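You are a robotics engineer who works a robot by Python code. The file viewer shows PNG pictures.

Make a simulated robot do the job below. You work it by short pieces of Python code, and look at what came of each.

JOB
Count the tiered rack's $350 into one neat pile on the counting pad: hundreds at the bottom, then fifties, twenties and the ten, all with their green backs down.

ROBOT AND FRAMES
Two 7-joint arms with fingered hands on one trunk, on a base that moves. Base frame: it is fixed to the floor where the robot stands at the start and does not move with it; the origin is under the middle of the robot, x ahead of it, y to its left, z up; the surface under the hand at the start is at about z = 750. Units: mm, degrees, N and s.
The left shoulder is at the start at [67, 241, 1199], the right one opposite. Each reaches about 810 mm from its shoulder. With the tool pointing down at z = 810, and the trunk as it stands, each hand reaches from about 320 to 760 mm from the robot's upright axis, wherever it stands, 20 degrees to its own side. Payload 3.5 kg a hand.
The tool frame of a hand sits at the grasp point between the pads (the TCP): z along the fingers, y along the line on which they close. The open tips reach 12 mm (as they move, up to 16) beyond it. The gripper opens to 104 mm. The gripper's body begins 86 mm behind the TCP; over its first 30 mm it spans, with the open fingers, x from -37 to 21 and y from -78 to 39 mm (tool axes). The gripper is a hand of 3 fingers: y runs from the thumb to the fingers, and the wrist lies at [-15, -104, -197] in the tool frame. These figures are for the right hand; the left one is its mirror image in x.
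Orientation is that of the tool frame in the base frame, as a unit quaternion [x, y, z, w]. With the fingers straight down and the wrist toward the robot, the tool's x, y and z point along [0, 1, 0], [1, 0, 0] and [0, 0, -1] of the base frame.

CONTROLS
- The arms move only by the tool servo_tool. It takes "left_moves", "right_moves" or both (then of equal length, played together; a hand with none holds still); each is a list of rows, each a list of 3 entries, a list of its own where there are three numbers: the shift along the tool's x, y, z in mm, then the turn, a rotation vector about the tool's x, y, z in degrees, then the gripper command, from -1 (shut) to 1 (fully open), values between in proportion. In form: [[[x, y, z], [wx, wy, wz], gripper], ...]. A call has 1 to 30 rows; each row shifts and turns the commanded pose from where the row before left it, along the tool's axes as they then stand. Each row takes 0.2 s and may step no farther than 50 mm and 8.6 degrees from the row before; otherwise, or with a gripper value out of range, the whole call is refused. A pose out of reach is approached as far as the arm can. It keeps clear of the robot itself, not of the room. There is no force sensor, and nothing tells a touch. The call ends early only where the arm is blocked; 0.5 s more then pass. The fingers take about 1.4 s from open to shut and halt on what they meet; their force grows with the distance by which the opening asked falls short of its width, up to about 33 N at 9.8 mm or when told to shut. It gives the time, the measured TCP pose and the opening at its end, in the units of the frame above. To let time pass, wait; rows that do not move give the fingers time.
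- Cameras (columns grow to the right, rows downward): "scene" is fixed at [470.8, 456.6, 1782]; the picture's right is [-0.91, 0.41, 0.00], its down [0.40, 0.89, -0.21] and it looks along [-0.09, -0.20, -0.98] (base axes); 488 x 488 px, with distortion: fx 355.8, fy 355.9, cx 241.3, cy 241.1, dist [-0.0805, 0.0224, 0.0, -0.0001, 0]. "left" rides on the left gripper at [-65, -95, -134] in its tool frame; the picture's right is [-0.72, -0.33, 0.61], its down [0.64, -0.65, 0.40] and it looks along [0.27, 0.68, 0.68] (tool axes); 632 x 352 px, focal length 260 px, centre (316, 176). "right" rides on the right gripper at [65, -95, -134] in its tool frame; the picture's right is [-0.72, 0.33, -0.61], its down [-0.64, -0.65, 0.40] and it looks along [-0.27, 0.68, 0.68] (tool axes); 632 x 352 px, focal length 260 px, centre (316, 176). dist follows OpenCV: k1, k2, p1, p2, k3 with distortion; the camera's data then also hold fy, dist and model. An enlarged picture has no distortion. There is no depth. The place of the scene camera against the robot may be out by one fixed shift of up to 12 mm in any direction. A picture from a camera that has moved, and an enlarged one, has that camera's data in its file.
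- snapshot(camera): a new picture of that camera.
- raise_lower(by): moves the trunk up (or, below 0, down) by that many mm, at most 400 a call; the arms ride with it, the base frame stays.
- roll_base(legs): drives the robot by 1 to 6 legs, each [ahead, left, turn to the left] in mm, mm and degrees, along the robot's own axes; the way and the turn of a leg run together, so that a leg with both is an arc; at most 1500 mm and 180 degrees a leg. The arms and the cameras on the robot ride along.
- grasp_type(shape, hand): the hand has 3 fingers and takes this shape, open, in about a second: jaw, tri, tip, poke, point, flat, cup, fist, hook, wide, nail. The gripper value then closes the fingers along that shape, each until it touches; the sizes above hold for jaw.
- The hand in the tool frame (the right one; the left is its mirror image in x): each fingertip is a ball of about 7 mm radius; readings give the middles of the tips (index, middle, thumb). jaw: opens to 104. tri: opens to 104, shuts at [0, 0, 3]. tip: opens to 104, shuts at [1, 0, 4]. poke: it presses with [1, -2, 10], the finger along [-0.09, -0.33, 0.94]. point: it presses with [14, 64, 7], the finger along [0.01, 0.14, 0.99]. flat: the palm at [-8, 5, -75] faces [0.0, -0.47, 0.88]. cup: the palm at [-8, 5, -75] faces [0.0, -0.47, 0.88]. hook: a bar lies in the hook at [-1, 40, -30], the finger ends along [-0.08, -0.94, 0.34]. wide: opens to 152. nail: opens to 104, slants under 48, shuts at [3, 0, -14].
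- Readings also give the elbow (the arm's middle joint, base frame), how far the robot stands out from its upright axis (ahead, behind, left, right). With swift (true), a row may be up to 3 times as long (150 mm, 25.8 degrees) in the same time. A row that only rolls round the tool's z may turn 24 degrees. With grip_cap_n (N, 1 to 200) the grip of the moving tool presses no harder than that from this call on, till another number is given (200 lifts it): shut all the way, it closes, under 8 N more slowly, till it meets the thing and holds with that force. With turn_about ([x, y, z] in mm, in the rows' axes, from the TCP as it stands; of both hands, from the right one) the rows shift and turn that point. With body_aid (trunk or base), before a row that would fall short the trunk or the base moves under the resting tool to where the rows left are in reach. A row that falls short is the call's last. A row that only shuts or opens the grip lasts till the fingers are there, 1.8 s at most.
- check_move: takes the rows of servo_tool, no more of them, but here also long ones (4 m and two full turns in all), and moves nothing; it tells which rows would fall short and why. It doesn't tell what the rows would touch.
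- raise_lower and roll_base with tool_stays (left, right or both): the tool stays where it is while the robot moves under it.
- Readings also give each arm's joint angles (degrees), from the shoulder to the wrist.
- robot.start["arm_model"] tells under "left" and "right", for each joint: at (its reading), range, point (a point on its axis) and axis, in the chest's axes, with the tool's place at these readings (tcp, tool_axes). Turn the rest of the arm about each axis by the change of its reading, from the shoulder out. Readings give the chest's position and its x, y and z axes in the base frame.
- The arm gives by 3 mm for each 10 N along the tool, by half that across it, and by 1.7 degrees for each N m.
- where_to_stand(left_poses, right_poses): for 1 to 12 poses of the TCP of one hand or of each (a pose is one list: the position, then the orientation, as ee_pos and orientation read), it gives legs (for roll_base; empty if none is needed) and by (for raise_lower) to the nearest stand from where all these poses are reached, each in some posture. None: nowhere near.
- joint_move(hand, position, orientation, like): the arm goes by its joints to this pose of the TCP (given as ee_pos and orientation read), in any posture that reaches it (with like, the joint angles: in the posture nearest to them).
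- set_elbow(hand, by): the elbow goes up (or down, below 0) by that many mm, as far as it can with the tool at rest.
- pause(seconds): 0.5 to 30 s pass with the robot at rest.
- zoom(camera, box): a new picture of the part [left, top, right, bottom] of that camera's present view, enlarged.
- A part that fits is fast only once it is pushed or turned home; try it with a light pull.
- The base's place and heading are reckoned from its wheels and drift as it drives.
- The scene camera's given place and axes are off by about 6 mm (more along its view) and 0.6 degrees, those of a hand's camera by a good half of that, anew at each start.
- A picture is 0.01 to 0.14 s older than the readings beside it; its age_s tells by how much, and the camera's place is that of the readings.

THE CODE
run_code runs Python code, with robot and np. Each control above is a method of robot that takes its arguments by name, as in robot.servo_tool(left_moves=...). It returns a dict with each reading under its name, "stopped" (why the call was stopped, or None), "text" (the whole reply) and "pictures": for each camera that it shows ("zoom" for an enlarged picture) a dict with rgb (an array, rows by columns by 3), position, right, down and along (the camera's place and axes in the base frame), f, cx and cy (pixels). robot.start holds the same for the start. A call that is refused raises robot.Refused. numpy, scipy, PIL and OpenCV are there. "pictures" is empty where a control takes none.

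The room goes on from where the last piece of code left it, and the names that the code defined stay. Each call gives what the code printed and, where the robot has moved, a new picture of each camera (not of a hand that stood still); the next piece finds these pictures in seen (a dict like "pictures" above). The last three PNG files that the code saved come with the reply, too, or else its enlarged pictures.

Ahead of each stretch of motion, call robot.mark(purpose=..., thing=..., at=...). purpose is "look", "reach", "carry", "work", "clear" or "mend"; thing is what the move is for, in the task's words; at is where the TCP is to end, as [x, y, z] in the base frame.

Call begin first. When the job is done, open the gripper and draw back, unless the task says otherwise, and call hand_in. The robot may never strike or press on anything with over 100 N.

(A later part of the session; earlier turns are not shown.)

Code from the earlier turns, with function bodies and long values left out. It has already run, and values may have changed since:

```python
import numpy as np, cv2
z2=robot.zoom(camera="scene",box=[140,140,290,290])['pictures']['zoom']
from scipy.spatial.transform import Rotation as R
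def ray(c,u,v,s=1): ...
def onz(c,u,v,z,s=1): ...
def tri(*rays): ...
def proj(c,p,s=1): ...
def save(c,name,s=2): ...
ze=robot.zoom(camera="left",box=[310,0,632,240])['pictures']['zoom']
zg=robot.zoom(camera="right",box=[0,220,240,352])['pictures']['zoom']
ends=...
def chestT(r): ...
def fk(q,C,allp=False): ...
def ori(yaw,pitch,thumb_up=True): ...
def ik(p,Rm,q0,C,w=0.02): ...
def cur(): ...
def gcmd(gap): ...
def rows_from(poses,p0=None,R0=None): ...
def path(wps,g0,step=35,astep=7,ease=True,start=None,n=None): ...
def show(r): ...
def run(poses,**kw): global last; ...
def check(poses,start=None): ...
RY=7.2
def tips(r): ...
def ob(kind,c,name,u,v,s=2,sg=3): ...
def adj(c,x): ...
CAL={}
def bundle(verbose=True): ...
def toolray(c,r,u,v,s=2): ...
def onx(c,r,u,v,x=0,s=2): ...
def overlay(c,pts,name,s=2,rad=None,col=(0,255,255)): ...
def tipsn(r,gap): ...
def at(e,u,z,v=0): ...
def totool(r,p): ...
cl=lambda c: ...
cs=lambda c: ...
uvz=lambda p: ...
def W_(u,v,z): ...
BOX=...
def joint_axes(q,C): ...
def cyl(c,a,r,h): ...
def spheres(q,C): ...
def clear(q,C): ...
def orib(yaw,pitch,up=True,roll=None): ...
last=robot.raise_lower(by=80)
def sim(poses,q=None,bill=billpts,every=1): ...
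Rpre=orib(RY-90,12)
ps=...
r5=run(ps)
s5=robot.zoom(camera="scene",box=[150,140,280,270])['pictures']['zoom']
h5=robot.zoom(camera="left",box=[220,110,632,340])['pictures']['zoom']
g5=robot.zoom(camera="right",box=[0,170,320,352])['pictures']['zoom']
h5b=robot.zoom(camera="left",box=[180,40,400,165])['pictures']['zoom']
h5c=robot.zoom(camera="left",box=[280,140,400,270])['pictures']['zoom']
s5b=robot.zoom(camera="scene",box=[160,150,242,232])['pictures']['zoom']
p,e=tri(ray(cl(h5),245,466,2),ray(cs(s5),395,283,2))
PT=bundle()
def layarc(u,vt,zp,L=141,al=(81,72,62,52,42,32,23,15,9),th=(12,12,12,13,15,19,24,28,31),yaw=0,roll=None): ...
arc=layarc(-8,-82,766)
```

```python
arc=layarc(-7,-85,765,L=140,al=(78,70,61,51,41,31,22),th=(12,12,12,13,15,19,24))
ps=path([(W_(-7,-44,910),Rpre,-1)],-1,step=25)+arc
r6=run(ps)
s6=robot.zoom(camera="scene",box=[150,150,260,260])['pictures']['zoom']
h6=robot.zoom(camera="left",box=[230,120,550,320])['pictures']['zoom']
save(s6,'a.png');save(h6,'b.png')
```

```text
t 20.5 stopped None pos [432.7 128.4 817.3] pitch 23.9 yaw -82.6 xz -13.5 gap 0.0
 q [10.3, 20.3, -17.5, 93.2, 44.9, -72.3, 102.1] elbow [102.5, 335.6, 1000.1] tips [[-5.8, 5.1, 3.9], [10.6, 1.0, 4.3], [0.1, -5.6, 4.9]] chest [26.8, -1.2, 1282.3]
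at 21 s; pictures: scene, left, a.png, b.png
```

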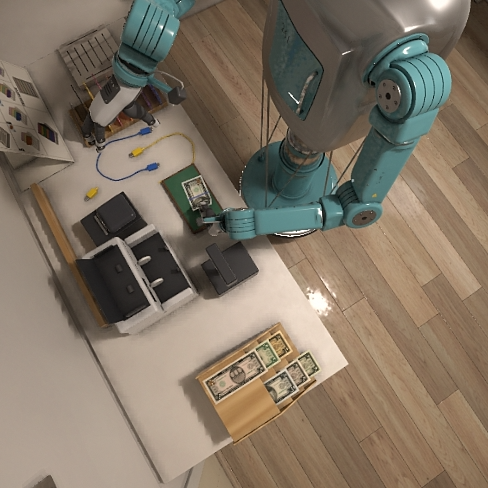

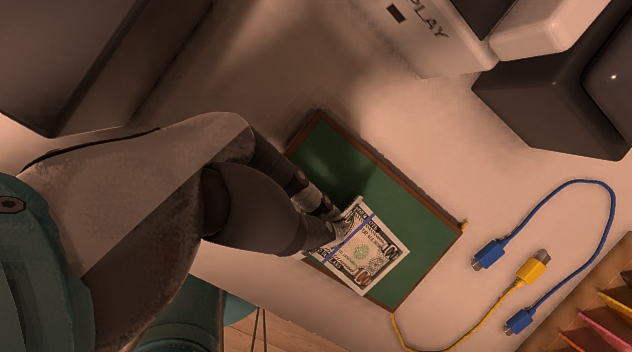

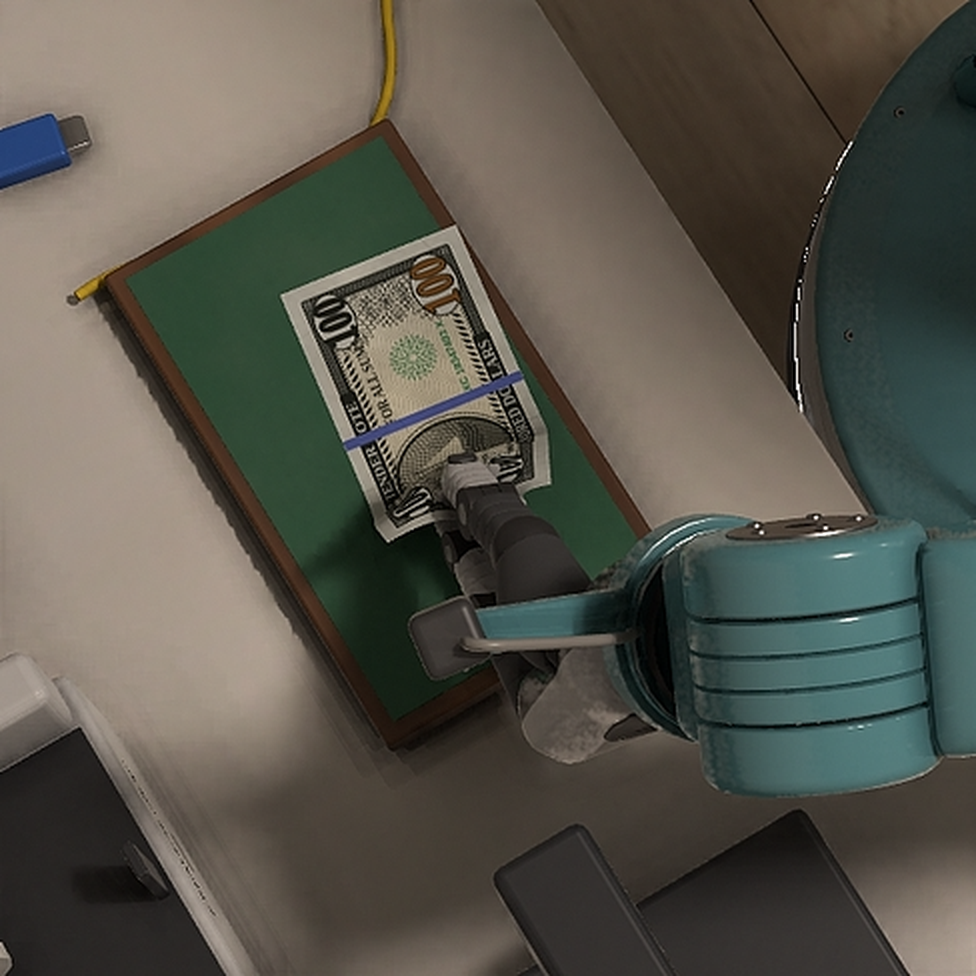

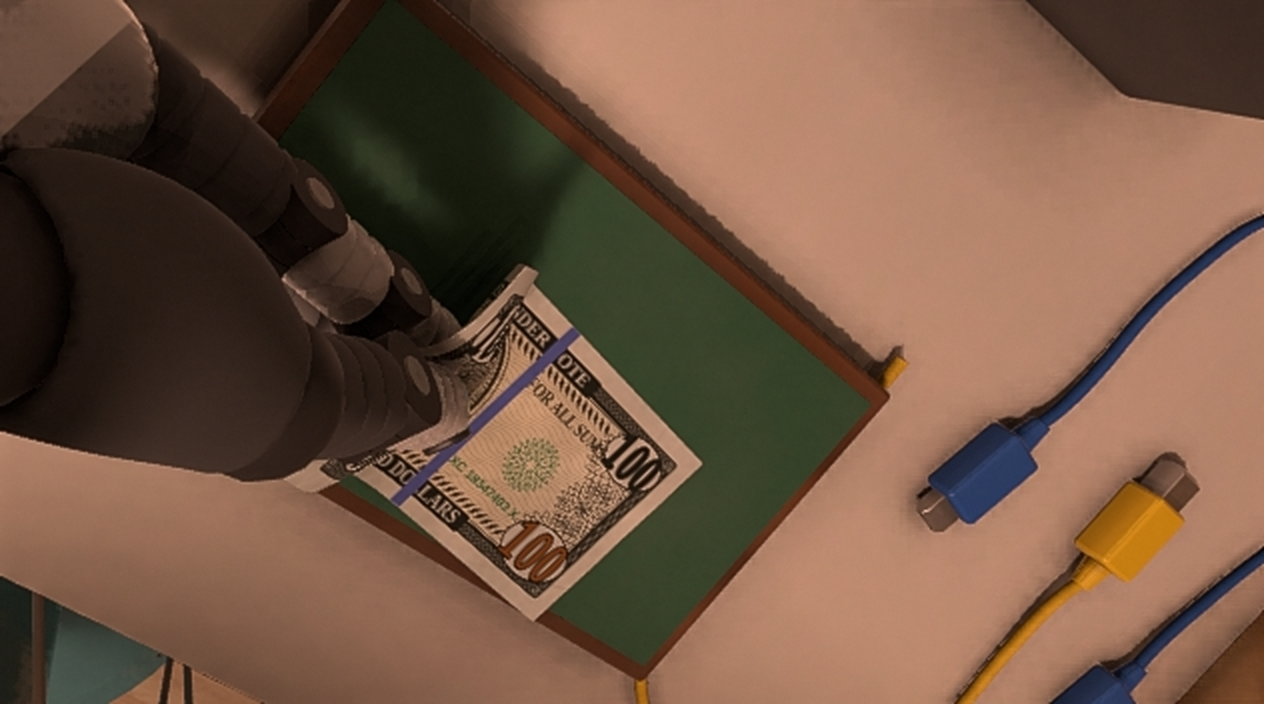

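```python
ob('l',h6,'feltBR',871,398,2,2);ob('l',h6,'padBR',889,397,2,3);ob('l',h6,'feltFR',642,664,2,2);ob('s',s6,'feltFR',385,137,2,2);ob('l',h6,'padFR',645,679,2,4)
ob('s',s6,'feltBR',126,280,2,2);ob('s',s6,'feltBL',396,720,2,2)
h6b=robot.zoom(camera="left",box=[250,90,430,270])['pictures']['zoom'];save(h6b,'a.png')
g6=robot.zoom(camera="right",box=[20,250,220,352])['pictures']['zoom'];save(g6,'b.png')
PT=bundle()
for n in PT:
    if n[0] in 'pf': print(n,uvz(PT[n]))
def T2(n,s,sp,h,hp,r=None):
    p,e=tri(ray(cs(s),*sp,2),ray(cl(h),*hp,2));print(n,uvz(p),e,'on765',uvz(onz(cs(s),*sp,765,2)),uvz(onz(cl(h),*hp,765,2)), totool(r,p) if r else '')
T2('tip back',s6,(280,296),h6,(703,463));T2('tip front',s6,(455,225),h6,(537,621))
T2('stripe back',s6,(345,447),h6,(575,332));T2('stripe front',s6,(523,376),h6,(397,501))
T2('held back',s6,(388,542),h6,(520,264),r6);T2('fold back',s6,(374,525),h6,(538,272),r6);T2('held front',s6,(551,483),h6,(284,478),r6)
print(uvz(cur()[0]))
```

```text
cost 36.212301676145266 {'s': [4.51, 3.46, -11.41, 0.22, 0.2, 0.29], 'l': [-3.02, 0.01, 2.17, -0.12, 0.2, -0.3], 'r': [2.11, 0.84, 0.58, 0.05, 0.49, 0.04]} z1,dz,zpad,w [770.7  25.4 761.5  65.7] sd [0.6 0.4 1.7 0.4]
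feltBL [ 52.7  86.7 762.7]
feltBR [  53.  -101.1  761.4]
feltFL [-49.8  86.8 763.3]
feltFR [-51.7 -98.9 763.4]
foot [-19.9 445.5 751.2]
padBL [ 57.9  92.2 761.5]
padBR [  58.4 -106.5  761.3]
padFL [-55.9  92.3 761.7]
padFR [ -56.7 -105.   761.6]
tip back [  9.2 -66.5 763.3] [0.7, 0.7] on765 [ 10.  -65.8 765. ] [  8.7 -64.8 765. ] 
tip front [-55.7 -55.9 765.7] [0.5, 0.5] on765 [-55.4 -56.5 765. ] [-56.4 -56.3 765. ] 
stripe back [ 17.2  -7.3 760.8] [1.0, 1.0] on765 [ 18.4  -5.7 765. ] [ 16.5  -4.3 765. ] 
stripe front [-47.2   4.7 765.4] [0.3, 0.3] on765 [-47.1   4.3 765. ] [-47.6   4.7 765. ] 
held back [ 24.8  49.1 815.9] [0.7, 0.7] on765 [ 23.   31.8 765. ] [ 21.9  20.9 765. ] [-29.9   7.2   5. ]
fold back [ 25.1  36.6 801.4] [0.6, 0.6] on765 [ 24.  24. 765.] [ 23.   15.4 765. ] [-28.   15.2  22.3]
held front [-28.9  65.7 831. ] [1.0, 1.0] on765 [-35.4  43.  765. ] [-57.9  34.6 765. ] [ 20.2 -13.3 -16.5]
[ -5.9  53.8 817.3]
at 21 s; pictures: a.png, b.png
```

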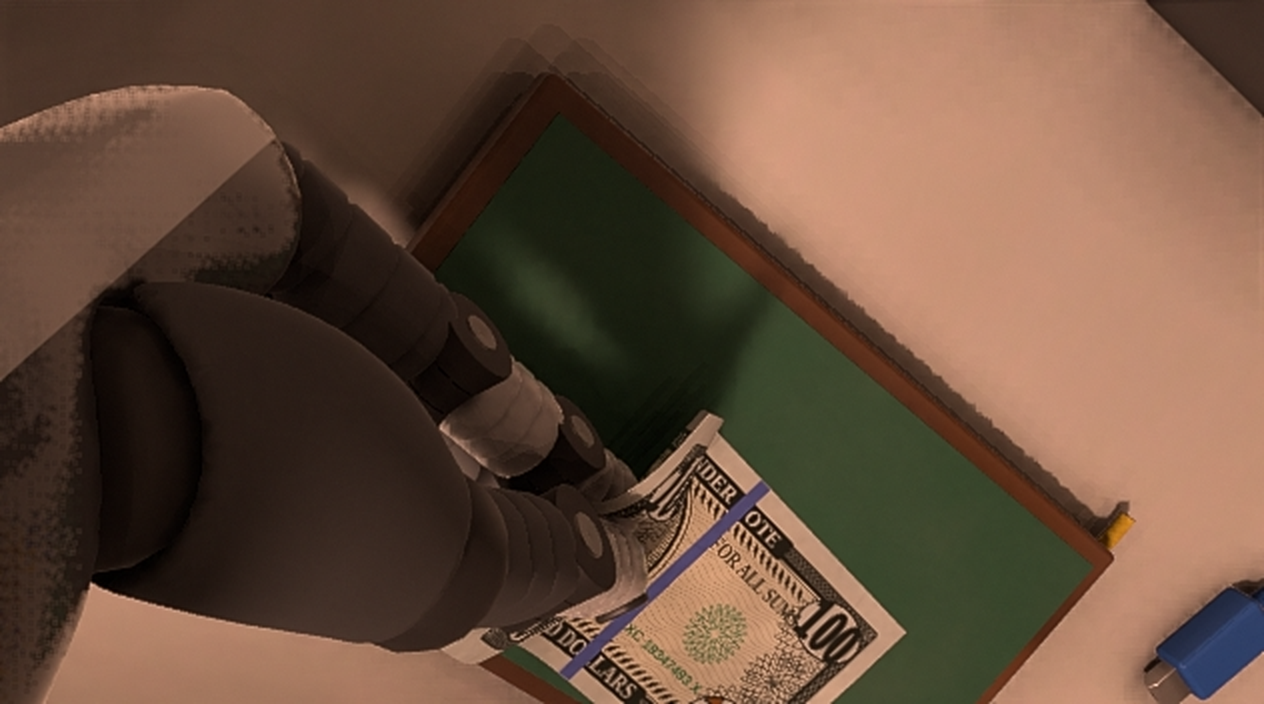

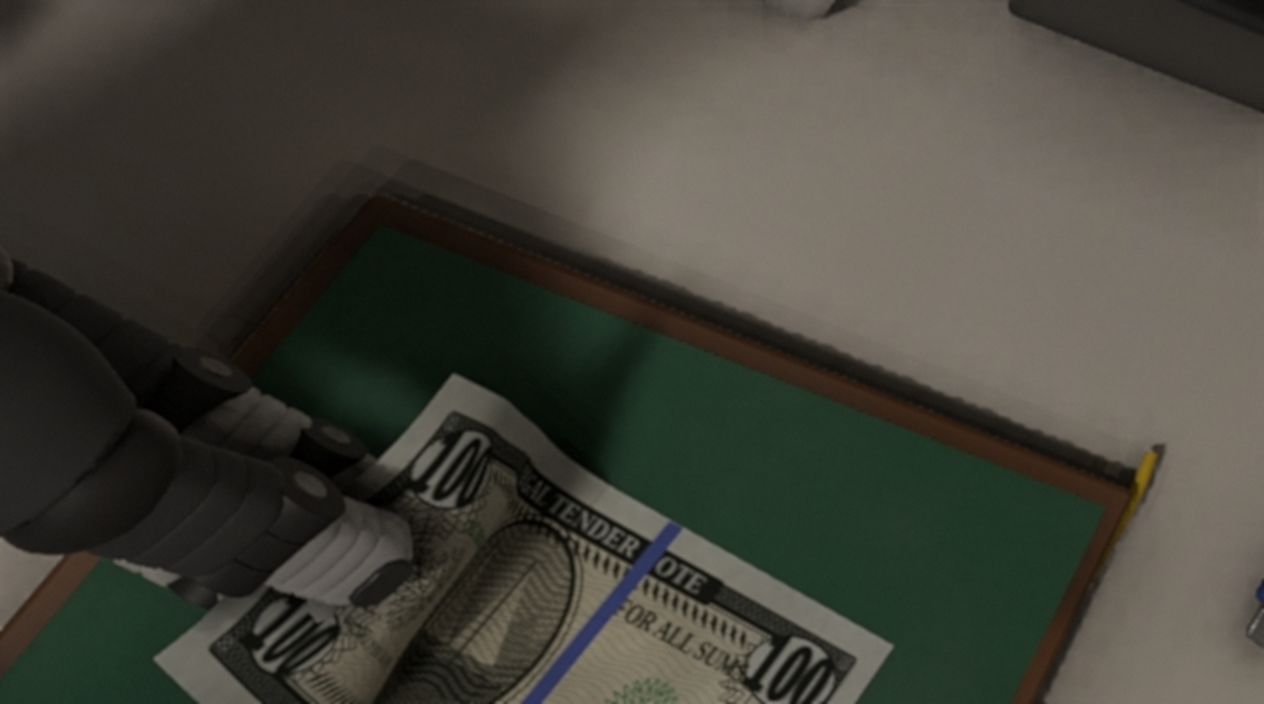

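```python
ps=[(W_(-5,62,806),orib(RY-90+2,26),-1),(W_(-4,66,794),orib(RY-90+4.5,29),-1),(W_(-3,63,786),orib(RY-90+7,31),-1),(W_(-2,57,784),orib(RY-90+8.5,31),-1)]
sim(ps,bill=[])
r7=run(ps)
def look(tag=''):
    s=robot.zoom(camera="scene",box=[150,150,250,250])['pictures']['zoom']
    h=robot.zoom(camera="left",box=[250,130,570,340])['pictures']['zoom']
    g=robot.zoom(camera="right",box=[20,250,220,352])['pictures']['zoom']
    save(s,'a.png');save(h,'b.png');save(g,'c.png');return s,h,g
s7,h7,g7=look()
```

```text
0 [ -5.  62. 806.] [ 10.  20. -18.  93.  42. -71. 104.] 0.0 (np.float64(24.6), 'wrist', 'panel') bill 0 
1 [ -4.  66. 794.] [  9.  19. -18.  92.  37. -71. 107.] 0.0 (np.float64(27.3), 'wrist', 'panel') bill 0 
2 [ -3.  63. 786.] [  9.  18. -19.  92.  33. -71. 110.] 0.0 (np.float64(30.4), 'wrist', 'panel') bill 0 
3 [ -2.  57. 784.] [  9.  17. -19.  92.  31. -70. 112.] 0.0 (np.float64(33.9), 'wrist', 'panel') bill 0 
t 21.8 stopped None pos [434.5 132.5 785.4] pitch 31.3 yaw -74.0 xz -13.0 gap 0.0
 q [8.6, 16.8, -19.3, 92.7, 30.7, -70.7, 112.6] elbow [94.6, 319.7, 993.6] tips [[-3.9, 4.8, 4.9], [10.6, 1.0, 4.3], [0.4, -6.3, 4.1]] chest [26.7, -1.0, 1282.4]
at 22 s; pictures: scene, left, a.png, b.png, c.png
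```

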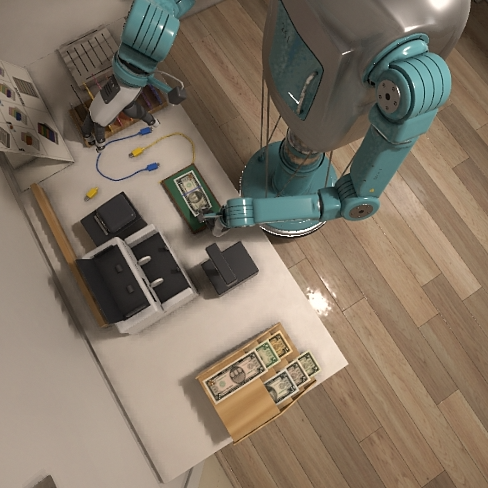

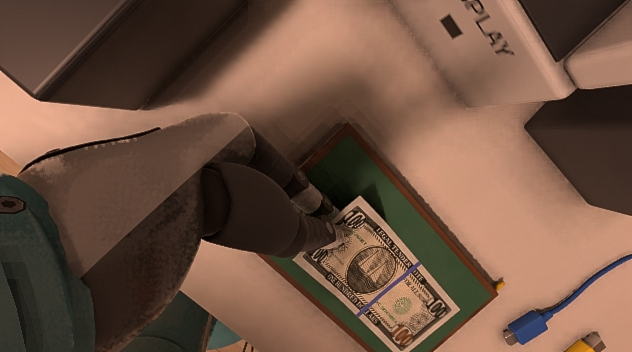

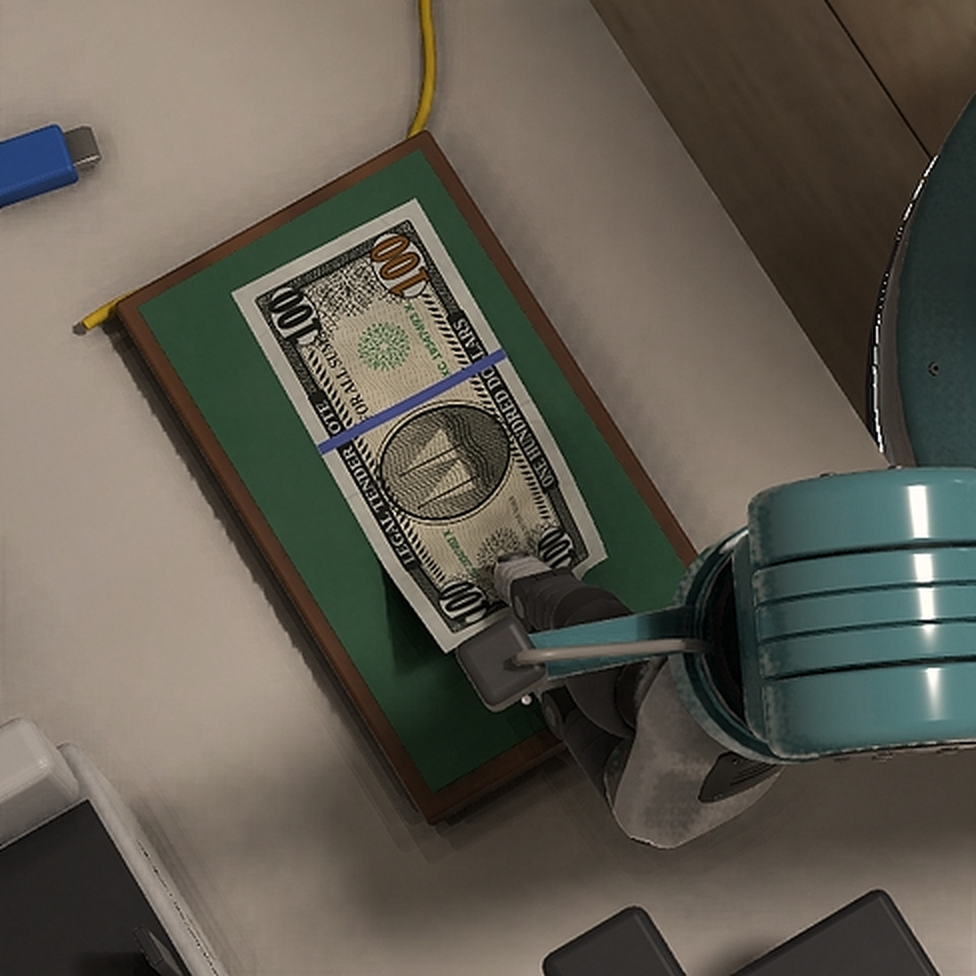

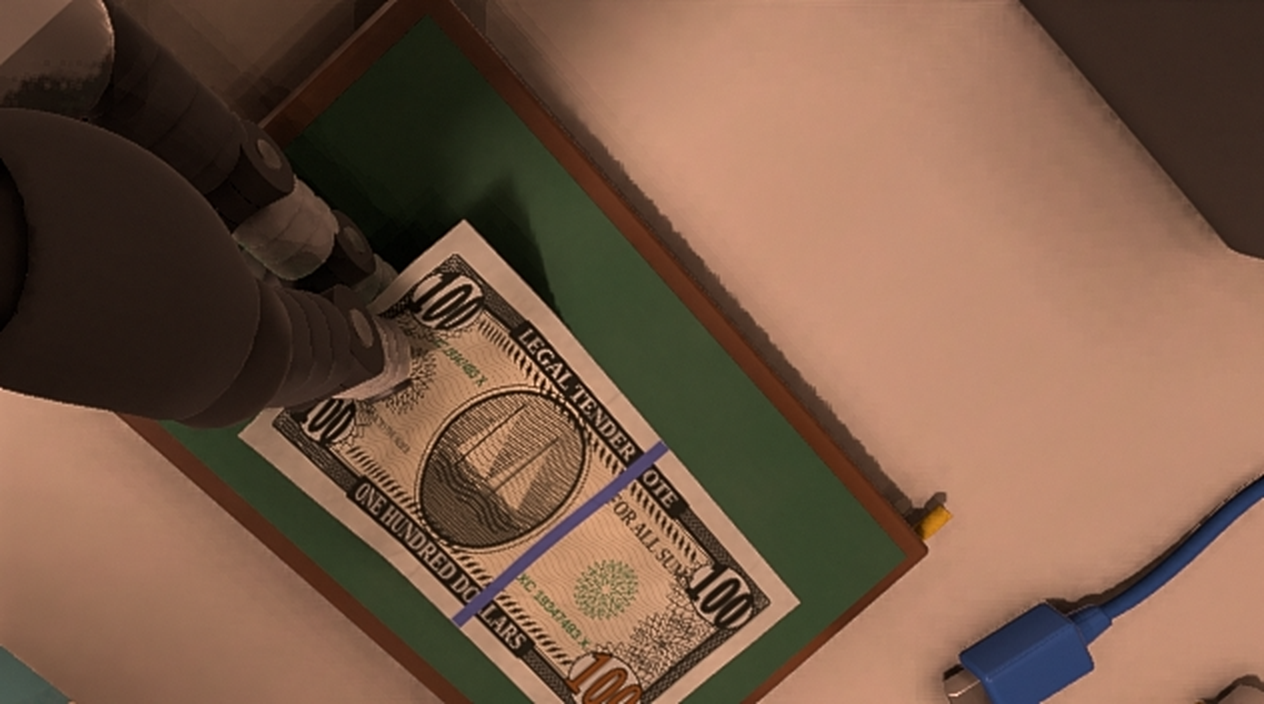

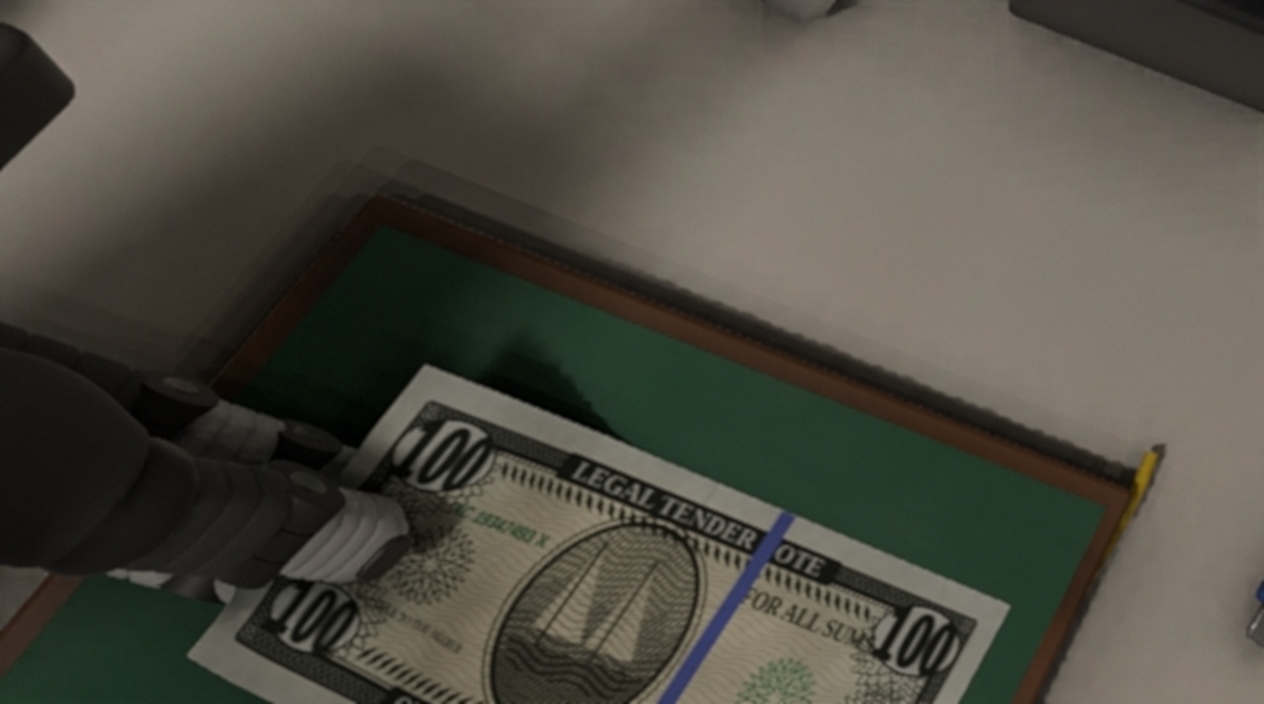

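```python
T2('tip back',s7,(231,294),h7,(800,603));T2('held back',s7,(444,653),h7,(465,220),r7);T2('held front',s7,(607,557),h7,(238,436),r7)
Y=RY-90+8.5
robot.mark(purpose="clear",thing="hundred on the pad",at=[float(x) for x in W_(-70,120,860)])
rel=[(W_(-2,58,789),orib(Y,31),gcmd(10)),(W_(-2.5,61,793),orib(Y,32),gcmd(18)),(W_(-4,70,792.5),orib(Y,34),gcmd(18)),(W_(-6,81,792.5),orib(Y,37),gcmd(18)),
     (W_(-14,88,803),orib(Y+3,39),gcmd(18)),(W_(-38,98,828),orib(Y+9,40),gcmd(18)),(W_(-70,120,850),orib(Y+16,40),gcmd(18))]
sim(rel,bill=[])
r8=run(rel)
s8,h8,g8=look()
```

```text
tip back [ 24.5 -87.5 766.1] [1.2, 1.2] on765 [ 25.6 -87.9 765. ] [ 23.3 -88.9 765. ] 
held back [ 27.8  53.7 775.5] [0.5, 0.5] on765 [ 27.7  50.7 765. ] [ 27.7  49.  765. ] [-28.3  11.8  12.6]
held front [-27.3  64.6 806.7] [0.7, 0.7] on765 [-31.3  50.5 765. ] [-42.6  48.3 765. ] [ 18.2 -18.2 -20. ]
0 [ -2.  58. 789.] [  9.  17. -19.  93.  31. -71. 112.] 0.0 (np.float64(34.5), 'wrist', 'panel') bill 0 
1 [ -2.5  61.  793. ] [  9.  17. -19.  94.  31. -73. 113.] 0.0 (np.float64(35.6), 'wrist', 'panel') bill 0 
2 [ -4.   70.  792.5] [  9.  18. -19.  95.  30. -74. 114.] 0.0 (np.float64(30.0), 'back', 'dbase') bill 0 
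3 [ -6.   81.  792.5] [  9.  19. -20.  96.  28. -77. 115.] 0.0 (np.float64(20.6), 'back', 'dbase') bill 0 
4 [-14.  88. 803.] [  7.  19. -19. 101.  25. -81. 120.] 0.0 (np.float64(17.5), 'back', 'dbase') bill 0 
5 [-38.  98. 828.] [  2.  19. -17. 112.  21. -87. 127.] 0.0 (np.float64(29.0), 'back', 'dbase') bill 0 
6 [-70. 120. 850.] [ -6.  20. -14. 123.  18. -91. 134.] 0.0 (np.float64(40.0), 'fing', 'dbase') bill 0 
t 23.9 stopped None pos [362.8 184.  851.5] pitch 40.0 yaw -57.8 xz -11.6 gap 19.7
 q [-5.6, 21.1, -14.4, 123.4, 18.5, -90.4, 135.2] elbow [25.6, 339.9, 996.0] tips [[-6.4, 15.4, 3.7], [10.0, 16.1, 4.1], [-0.2, -17.4, 3.0]] chest [27.1, -1.3, 1282.1]
at 24 s; pictures: scene, left, a.png, b.png, c.png
```

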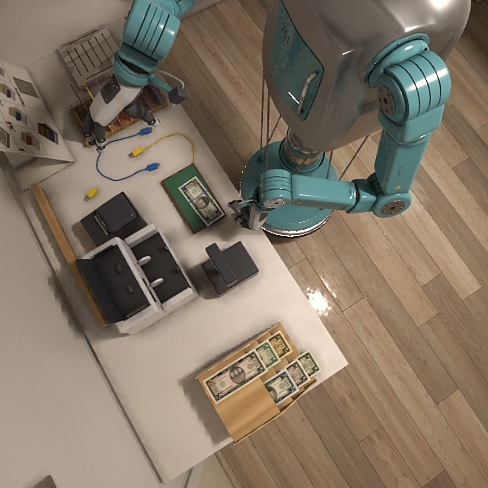

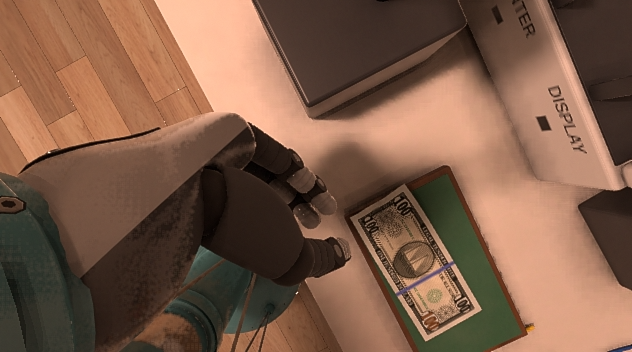

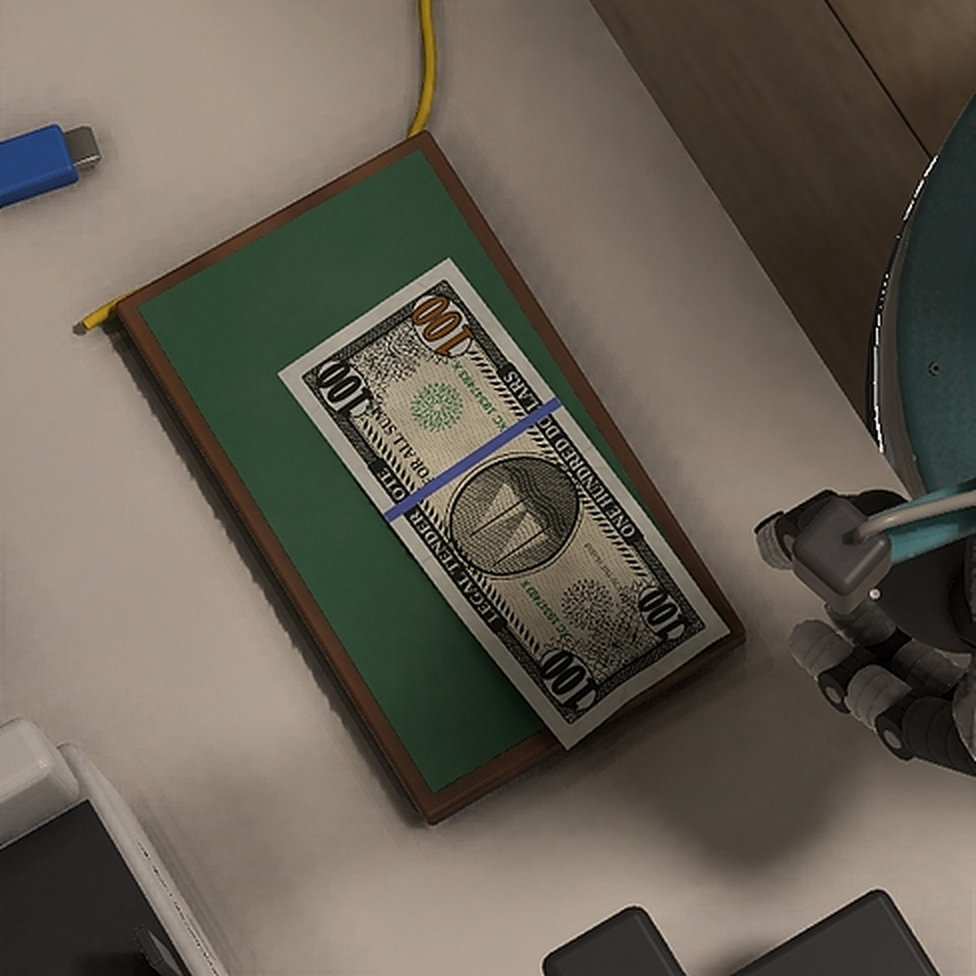

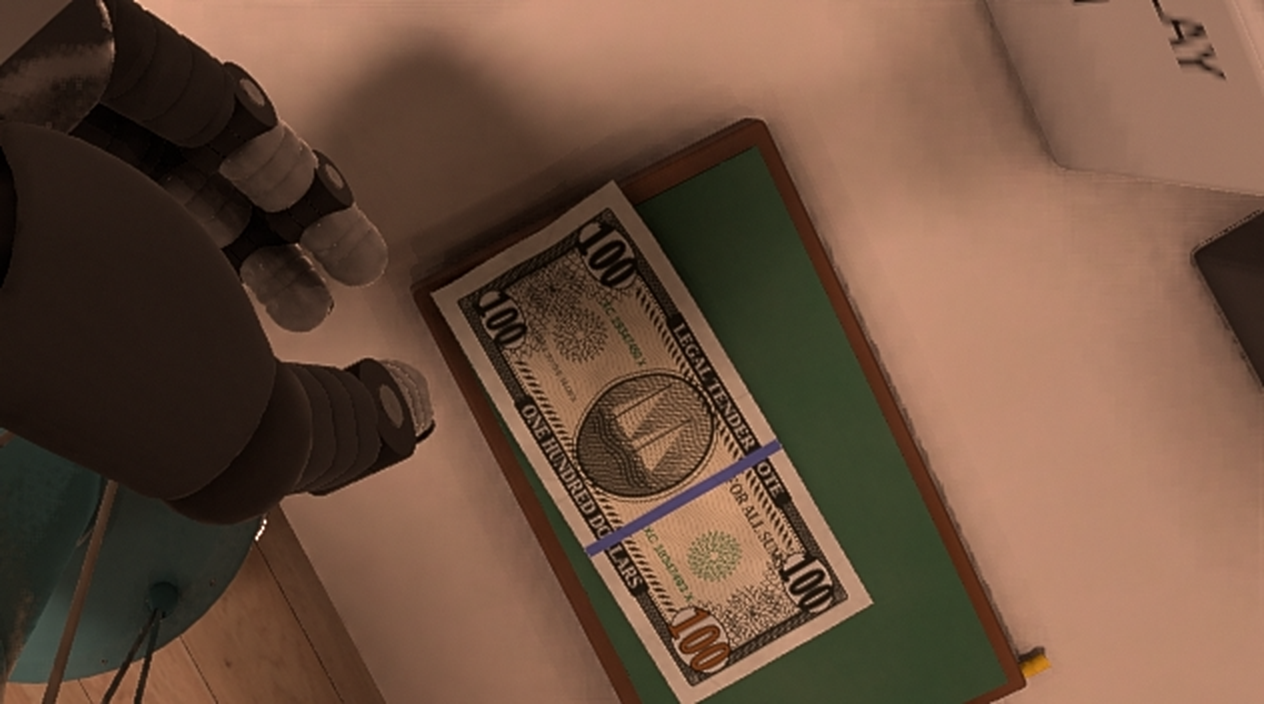

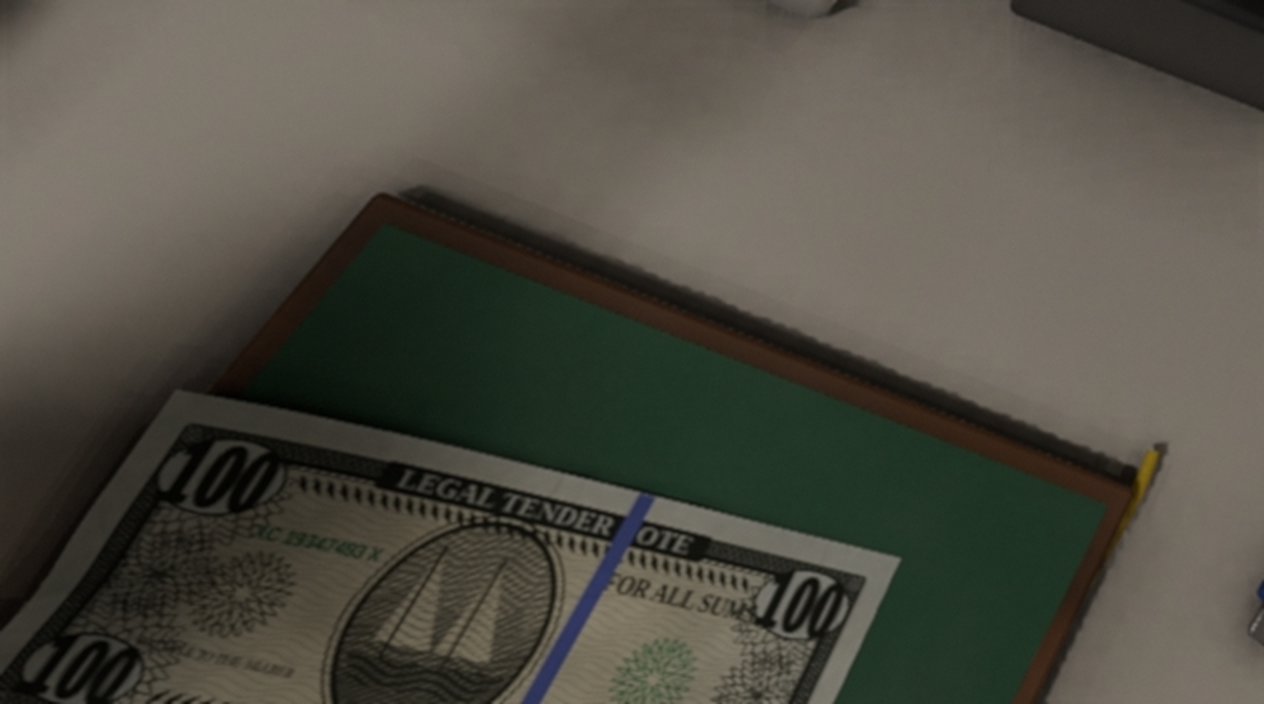

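```python
ZP=763.
def billpose(c,px,z=ZP,s=2):
    P=np.array([uvz(onz(c,u,v,z,s))[:2] for u,v in px]) # tip back, tip front, held front, held back
    cen=P.mean(0);d=(P[0]+P[1])/2-(P[2]+P[3])/2;w=(P[0]+P[3])/2-(P[1]+P[2])/2
    print('centre',cen,'yaw %.1f/%.1f'%(np.degrees(np.arctan2(d[0],-d[1])),np.degrees(np.arctan2(w[1],w[0]))),'L %.1f W %.1f'%(np.linalg.norm(d),np.linalg.norm(w)),P.round(1).tolist());return cen
billpose(cs(s8),[(277,371),(450,257),(731,631),(567,750)])
billpose(cl(h8),[(873,602),(690,706),(431,293),(613,181)])
T2('held back',s8,(567,750),h8,(613,181));T2('held front',s8,(731,631),h8,(431,293));T2('tip back',s8,(277,371),h8,(873,602))
print('file rack base',[uvz(onz(cl(h5),u,v,762,2)) for u,v in [(532,545),(860,173),(880,178)]])
fr=robot.zoom(camera="scene",box=[40,10,190,160])['pictures']['zoom'];save(fr,'a.png')
for k in ends: print(k,uvz((PT[k+'r']+PT[k+'l'])/2))
print(last['text'])
```

```text
centre [-13.8  16.7] yaw 4.9/4.7 L 155.3 W 64.8 [[25.9, -58.4], [-40.2, -62.9], [-52.0, 91.0], [11.0, 97.1]]
centre [-13.  16.] yaw 5.2/5.0 L 156.3 W 64.2 [[26.6, -59.0], [-38.4, -64.6], [-51.5, 91.1], [11.5, 96.7]]
held back [ 11.1  97.3 764.4] [0.2, 0.2] on765 [ 11.1  97.6 765. ] [ 11.   97.2 765. ] 
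held front [-51.5  92.3 767.6] [0.1, 0.1] on765 [-51.8  91.5 765. ] [-51.5  91.6 765. ] 
tip back [ 26.  -57.6 764.7] [0.1, 0.1] on765 [ 26.  -57.5 765. ] [ 26.  -57.3 765. ] 
file rack base [array([ -85.8, -322. ,  762. ]), array([ 204.8, -329.8,  762. ]), array([ 213.1, -348.4,  762. ])]
A1 [-47.4 494.9 770.9]
A2 [ -5.6 494.2 796. ]
A3 [ 36.4 494.2 821.6]
A4 [ 78.6 493.9 847. ]
B1 [-46.9 582.4 770.6]
B2 [ -5.1 582.  796.2]
B3 [ 36.6 582.8 821.6]
time: 23.9
left_ee_pos: [362.8, 184.0, 851.5]
left_orientation: [-0.134, 0.896, -0.387, 0.17]
left_finger_gap: 19.7
left_shape: jaw
left_fingertips: [[-6.4, 15.4, 3.7], [10.0, 16.1, 4.1], [-0.2, -17.4, 3.0]]
left_joint angles: [-5.6, 21.1, -14.4, 123.4, 18.5, -90.4, 135.2]
left_elbow: [25.6, 339.9, 996.0]
right_ee_pos: [524.3, 53.7, 1173.1]
right_orientation: [0.707, 0.707, 0.0, 0.001]
right_finger_gap: 103.6
right_shape: jaw
right_fingertips: [[6.4, 58.4, 3.1], [-10.8, 58.9, 3.5], [-0.2, -59.3, 2.4]]
right_joint angles: [79.3, -6.6, -52.5, 82.5, 27.5, -109.9, 57.9]
right_elbow: [338.6, -183.0, 1219.3]
left joints allow a turn about the tool's z of: [360.0, -60.0]
trunk travel left (down, up): [-376.0, 378.0]
robot x, y, heading: [-2.0, -3.4, -0.1]
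stands out: [600.0, 240.0, 407.0, 299.0]
chest position: [27.1, -1.3, 1282.1]
chest axes: [[0.9972, 0.0, -0.0752], [0.0001, 1.0, 0.0001], [0.0752, -0.0001, 0.9972]]
at 24 s; pictures: a.png
```

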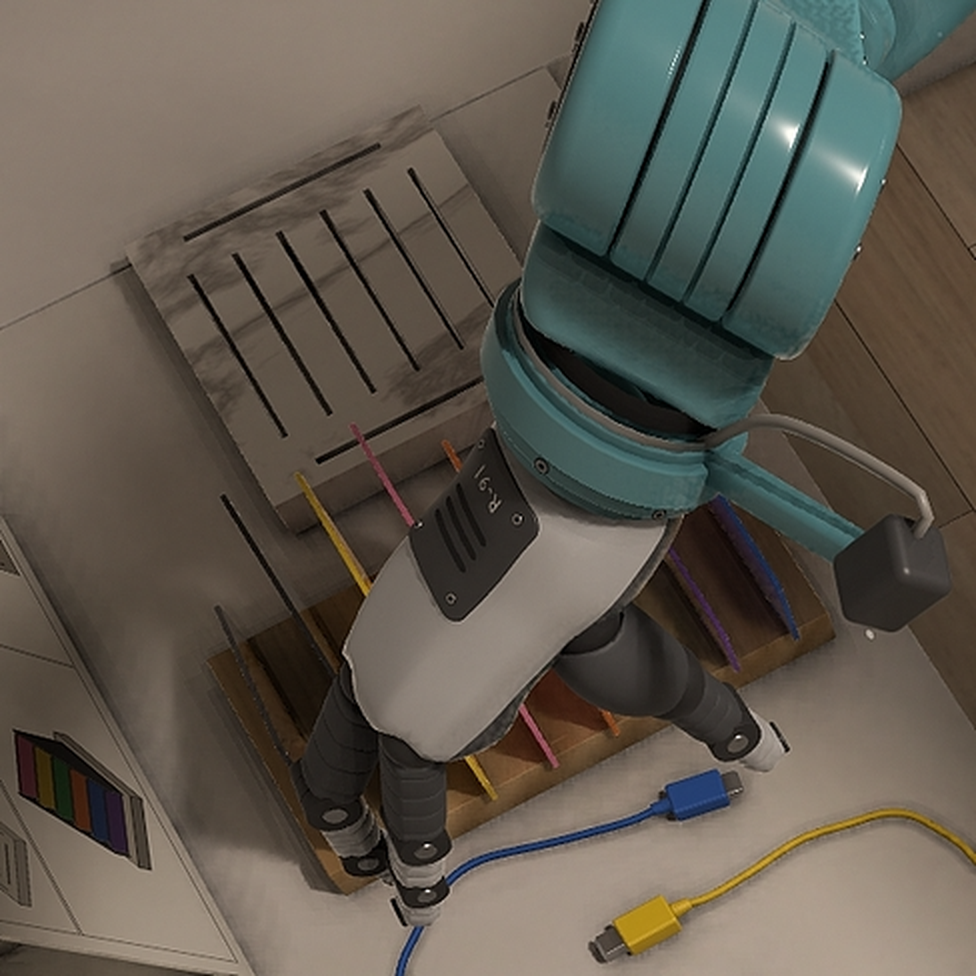

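```python
BOX['rackR']=([-21,444,750],[260,452,862]);BOX['rackL']=([-21,625,750],[260,634,862])
E={k:uvz((PT[k+'r']+PT[k+'l'])/2) for k in ends}
def tools(r):return np.array(r['left_ee_pos'])
G16=gcmd(17)
e=E['B3'];Rp=orib(RY,37)
ps=path([(W_(-115,260,865),orib(RY-42,40),G16),(W_(-85,480,872),orib(RY-8,38),G16),(W_(e[0]-42,e[1]-2,e[2]+26),Rp,G16),(W_(e[0]-16,e[1],e[2]+7),Rp,G16)],gcmd(18),step=42,astep=8)
sim(ps,bill=[]);check(ps+[(W_(e[0]+10,e[1],e[2]+2),Rp,G16)])
```

```text
0 [-78.5 137.  853.8] [ -9.  22. -12. 126.  18. -90. 137.] 0.0 (np.float64(40.1), 'fing', 'dbase') bill 0 
1 [-97.8 176.  858.2] [-17.  23.  -5. 131.  19. -89. 140.] 0.0 (np.float64(48.6), 'fing', 'dbase') bill 0 
2 [-111.7  215.2  861.9] [-24.  24.   3. 134.  21. -87. 141.] 0.0 (np.float64(59.9), 'fing', 'dbase') bill 0 
3 [-115.6  254.2  864.7] [-27.  23.  10. 134.  24. -86. 143.] 0.0 (np.float64(65.0), 'fing', 'dbase') bill 0 
4 [-110.7  293.8  866.7] [-28.  23.  16. 132.  27. -85. 144.] 0.0 (np.float64(62.1), 'fing', 'dbase') bill 0 
5 [-105.3  335.3  868.5] [-29.  24.  22. 129.  29. -84. 145.] 0.0 (np.float64(70.9), 'fing', 'dbase') bill 0 
6 [-99.6 377.6 870.1] [-28.  24.  28. 125.  32. -84. 146.] 0.0 (np.float64(87.1), 'fing', 'rackR') bill 0 
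7 [-93.8 419.4 871.2] [-26.  25.  32. 121.  34. -84. 147.] 0.0 (np.float64(63.4), 'fing', 'rackR') bill 0 
8 [-88.  459.4 871.9] [-24.  26.  36. 115.  34. -83. 148.] 0.0 (np.float64(57.8), 'fing', 'rackR') bill 0 
9 [-80.2 497.7 871.4] [-22.  29.  38. 109.  35. -82. 148.] 0.0 (np.float64(63.3), 'fing', 'rackR') bill 0 
10 [-57.7 537.6 866. ] [-16.  33.  38.  99.  36. -80. 146.] 0.0 (np.float64(76.6), 'fing', 'rackR') bill 0 
11 [-26.9 569.5 856.4] [ -8.  36.  34.  86.  36. -77. 145.] 0.0 (np.float64(39.4), 'fing', 'rackL') bill 0 
12 [  3.3 582.3 842.3] [  0.  38.  30.  76.  33. -73. 144.] 0.0 (np.float64(23.1), 'fing', 'rackL') bill 0 
13 [ 20.6 582.8 828.6] [  5.  38.  27.  69.  32. -70. 143.] 0.0 (np.float64(18.4), 'fing', 'rackL') bill 0 
15 every row is in reach
left fingertips at the last pose, as now bent (base frame): [[414.0, 670.0, 806.0], [413.0, 654.0, 803.0], [433.0, 658.0, 831.0]]
at 24 s; pictures: scene
```

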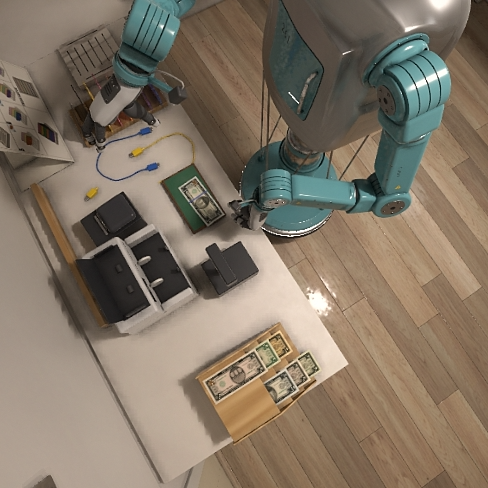

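```python
robot.mark(purpose="reach",thing="hundred on the third tier",at=[float(x) for x in W_(e[0]+10,e[1],e[2]+2)])
r9=run(ps)
h9=robot.zoom(camera="left",box=[230,120,500,320])['pictures']['zoom']
P=[PT[k+x] for k in ends for x in 'rl']
overlay(cl(h9),P,'a.png')
```

```text
t 27.2 stopped None pos [393.1 658.4 827.6] pitch 37.2 yaw 6.6 xz -11.6 gap 16.9
 q [5.3, 39.0, 25.7, 68.0, 33.6, -69.9, 142.8] elbow [78.7, 441.6, 1049.1] tips [[-6.4, 15.4, 3.7], [11.3, 15.9, 2.7], [-0.2, -16.0, 2.2]] chest [26.6, -1.1, 1282.0]
at 27 s; pictures: scene, left, a.png
```

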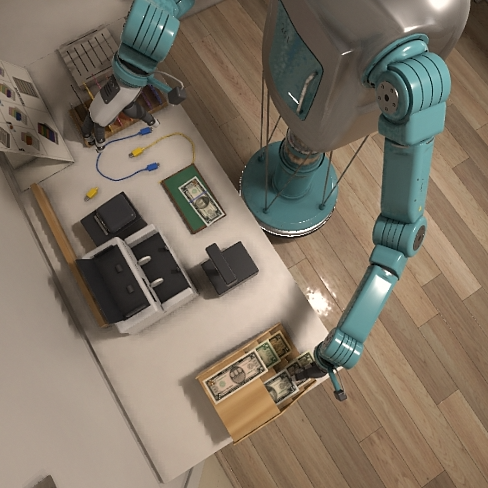

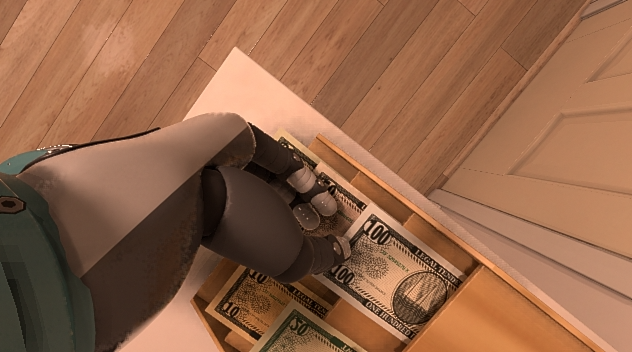

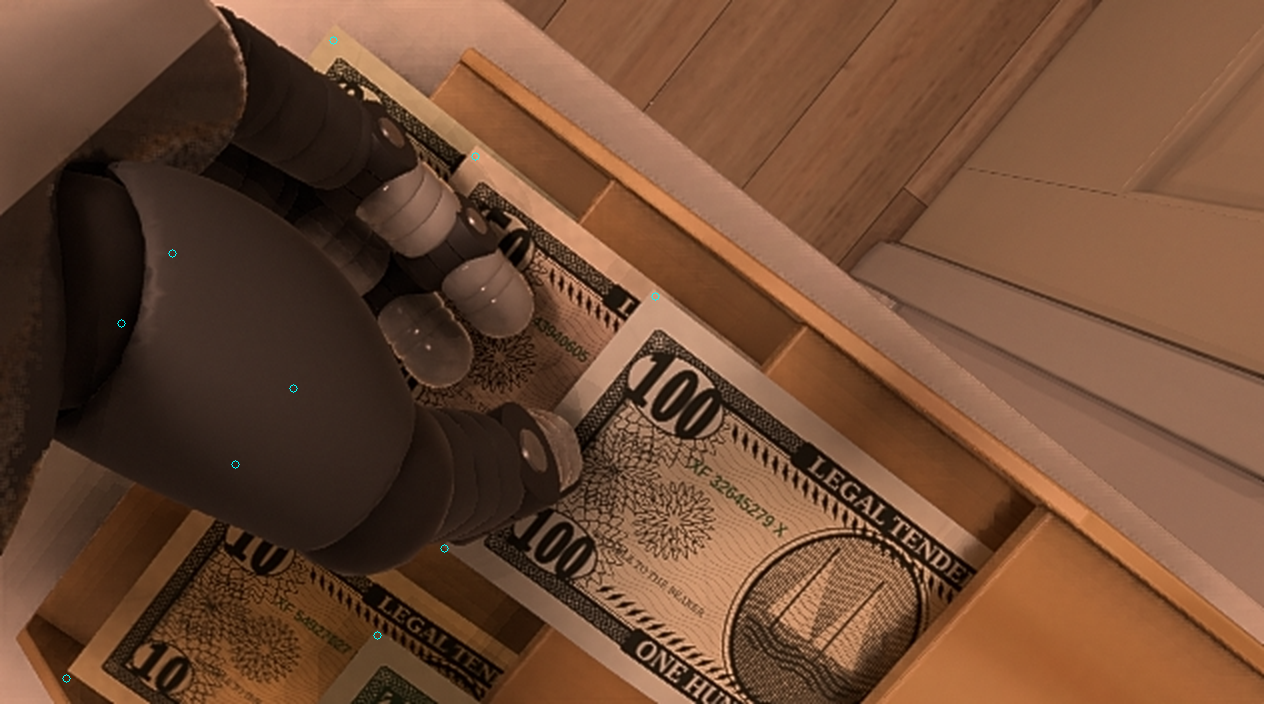

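```python
def curR(): return np.array(last['right_ee_pos'],float),R.from_quat(last['right_orientation'])
def showR(r):
    p=np.array(r['right_ee_pos']);M=R.from_quat(r['right_orientation']).as_matrix()
    print('t',r['time'],'stopped',r['stopped'],'R uvz',uvz(p),'pitch %.1f yheading %.1f'%(np.degrees(np.arcsin(-M[2,2])),np.degrees(np.arctan2(M[1,1],M[0,1]))-RY-90),'gap',r['right_finger_gap'],'q',r['right_joint angles'],'elbow',r['right_elbow'],r['right_fingertips'])
def runR(poses,**kw):
    global last
    last=robot.servo_tool(right_moves=rows_from(poses,*curR()),**kw)
    if last['stopped']: print(last['text'])
    showR(last);return last
def checkR(poses): print(len(poses),robot.check_move(right_moves=rows_from(poses,*curR()))['text'])
def oriR(yaw=0,pitch=90): return ori(RY+90+yaw,pitch,False)
psR=path([(W_(-8,10,880),oriR(-5),1),(W_(-13.4,15,782),oriR(5),1)],1,step=42,astep=8,start=curR())
checkR(psR+[(W_(-13.4,15,772),oriR(5),1),(W_(-1,-9,772),oriR(0),1),(W_(-1,-9,800),oriR(0),1),(W_(-1,-45,830),oriR(0),1),(W_(-1,-90,850),oriR(0),1),(W_(-1,-135,850),oriR(0),1),(W_(-1,-175,850),oriR(0),1)])
```

```text
22 every row is in reach
right fingertips at the last pose, as now bent (base frame): [[452.0, -41.0, 847.0], [469.0, -38.0, 846.0], [473.0, -156.0, 847.0]]
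at 27 s; pictures: scene
```

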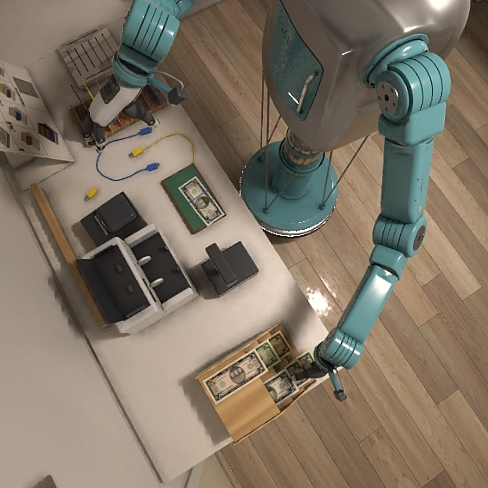

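```python
robot.mark(purpose="mend",thing="hundred on the pad",at=[float(x) for x in W_(-1,-9,772)])
r10=runR(psR)
cr=lambda c:adj(c,CAL['r'])
g10=robot.zoom(camera="right",box=[130,130,500,352])['pictures']['zoom']
s10=robot.zoom(camera="scene",box=[150,150,250,250])['pictures']['zoom']
def tipsR(r,gap):
    p=np.array(r['right_ee_pos']);Rm=R.from_quat(r['right_orientation']);return p+Rm.apply([[6,7+gap/2,3.3],[-11,7+gap/2,3.8],[0,-7.8-gap/2,2.3]])
cor=[W_(u,v,764) for u,v in [[26.3,-58.7],[-39.3,-63.7],[-51.7,91.0],[11.2,97.0]]]
overlay(cr(g10),cor+[PT[n] for n in PT if n.startswith('felt')]+list(tipsR(r10,104)),'a.png');overlay(cs(s10),list(tipsR(r10,104)),'b.png',rad=7)
```

```text
t 30.8 stopped None R uvz [-13.6  14.7 782.6] pitch 90.0 yheading 5.2 gap 103.6 q [53.9, -5.6, -76.4, 39.6, 88.6, -53.1, -73.7] elbow [277.8, -179.7, 1093.0] [[6.4, 58.4, 3.1], [-10.8, 58.9, 3.5], [-0.2, -59.3, 2.4]]
at 31 s; pictures: scene, right, a.png, b.png
```

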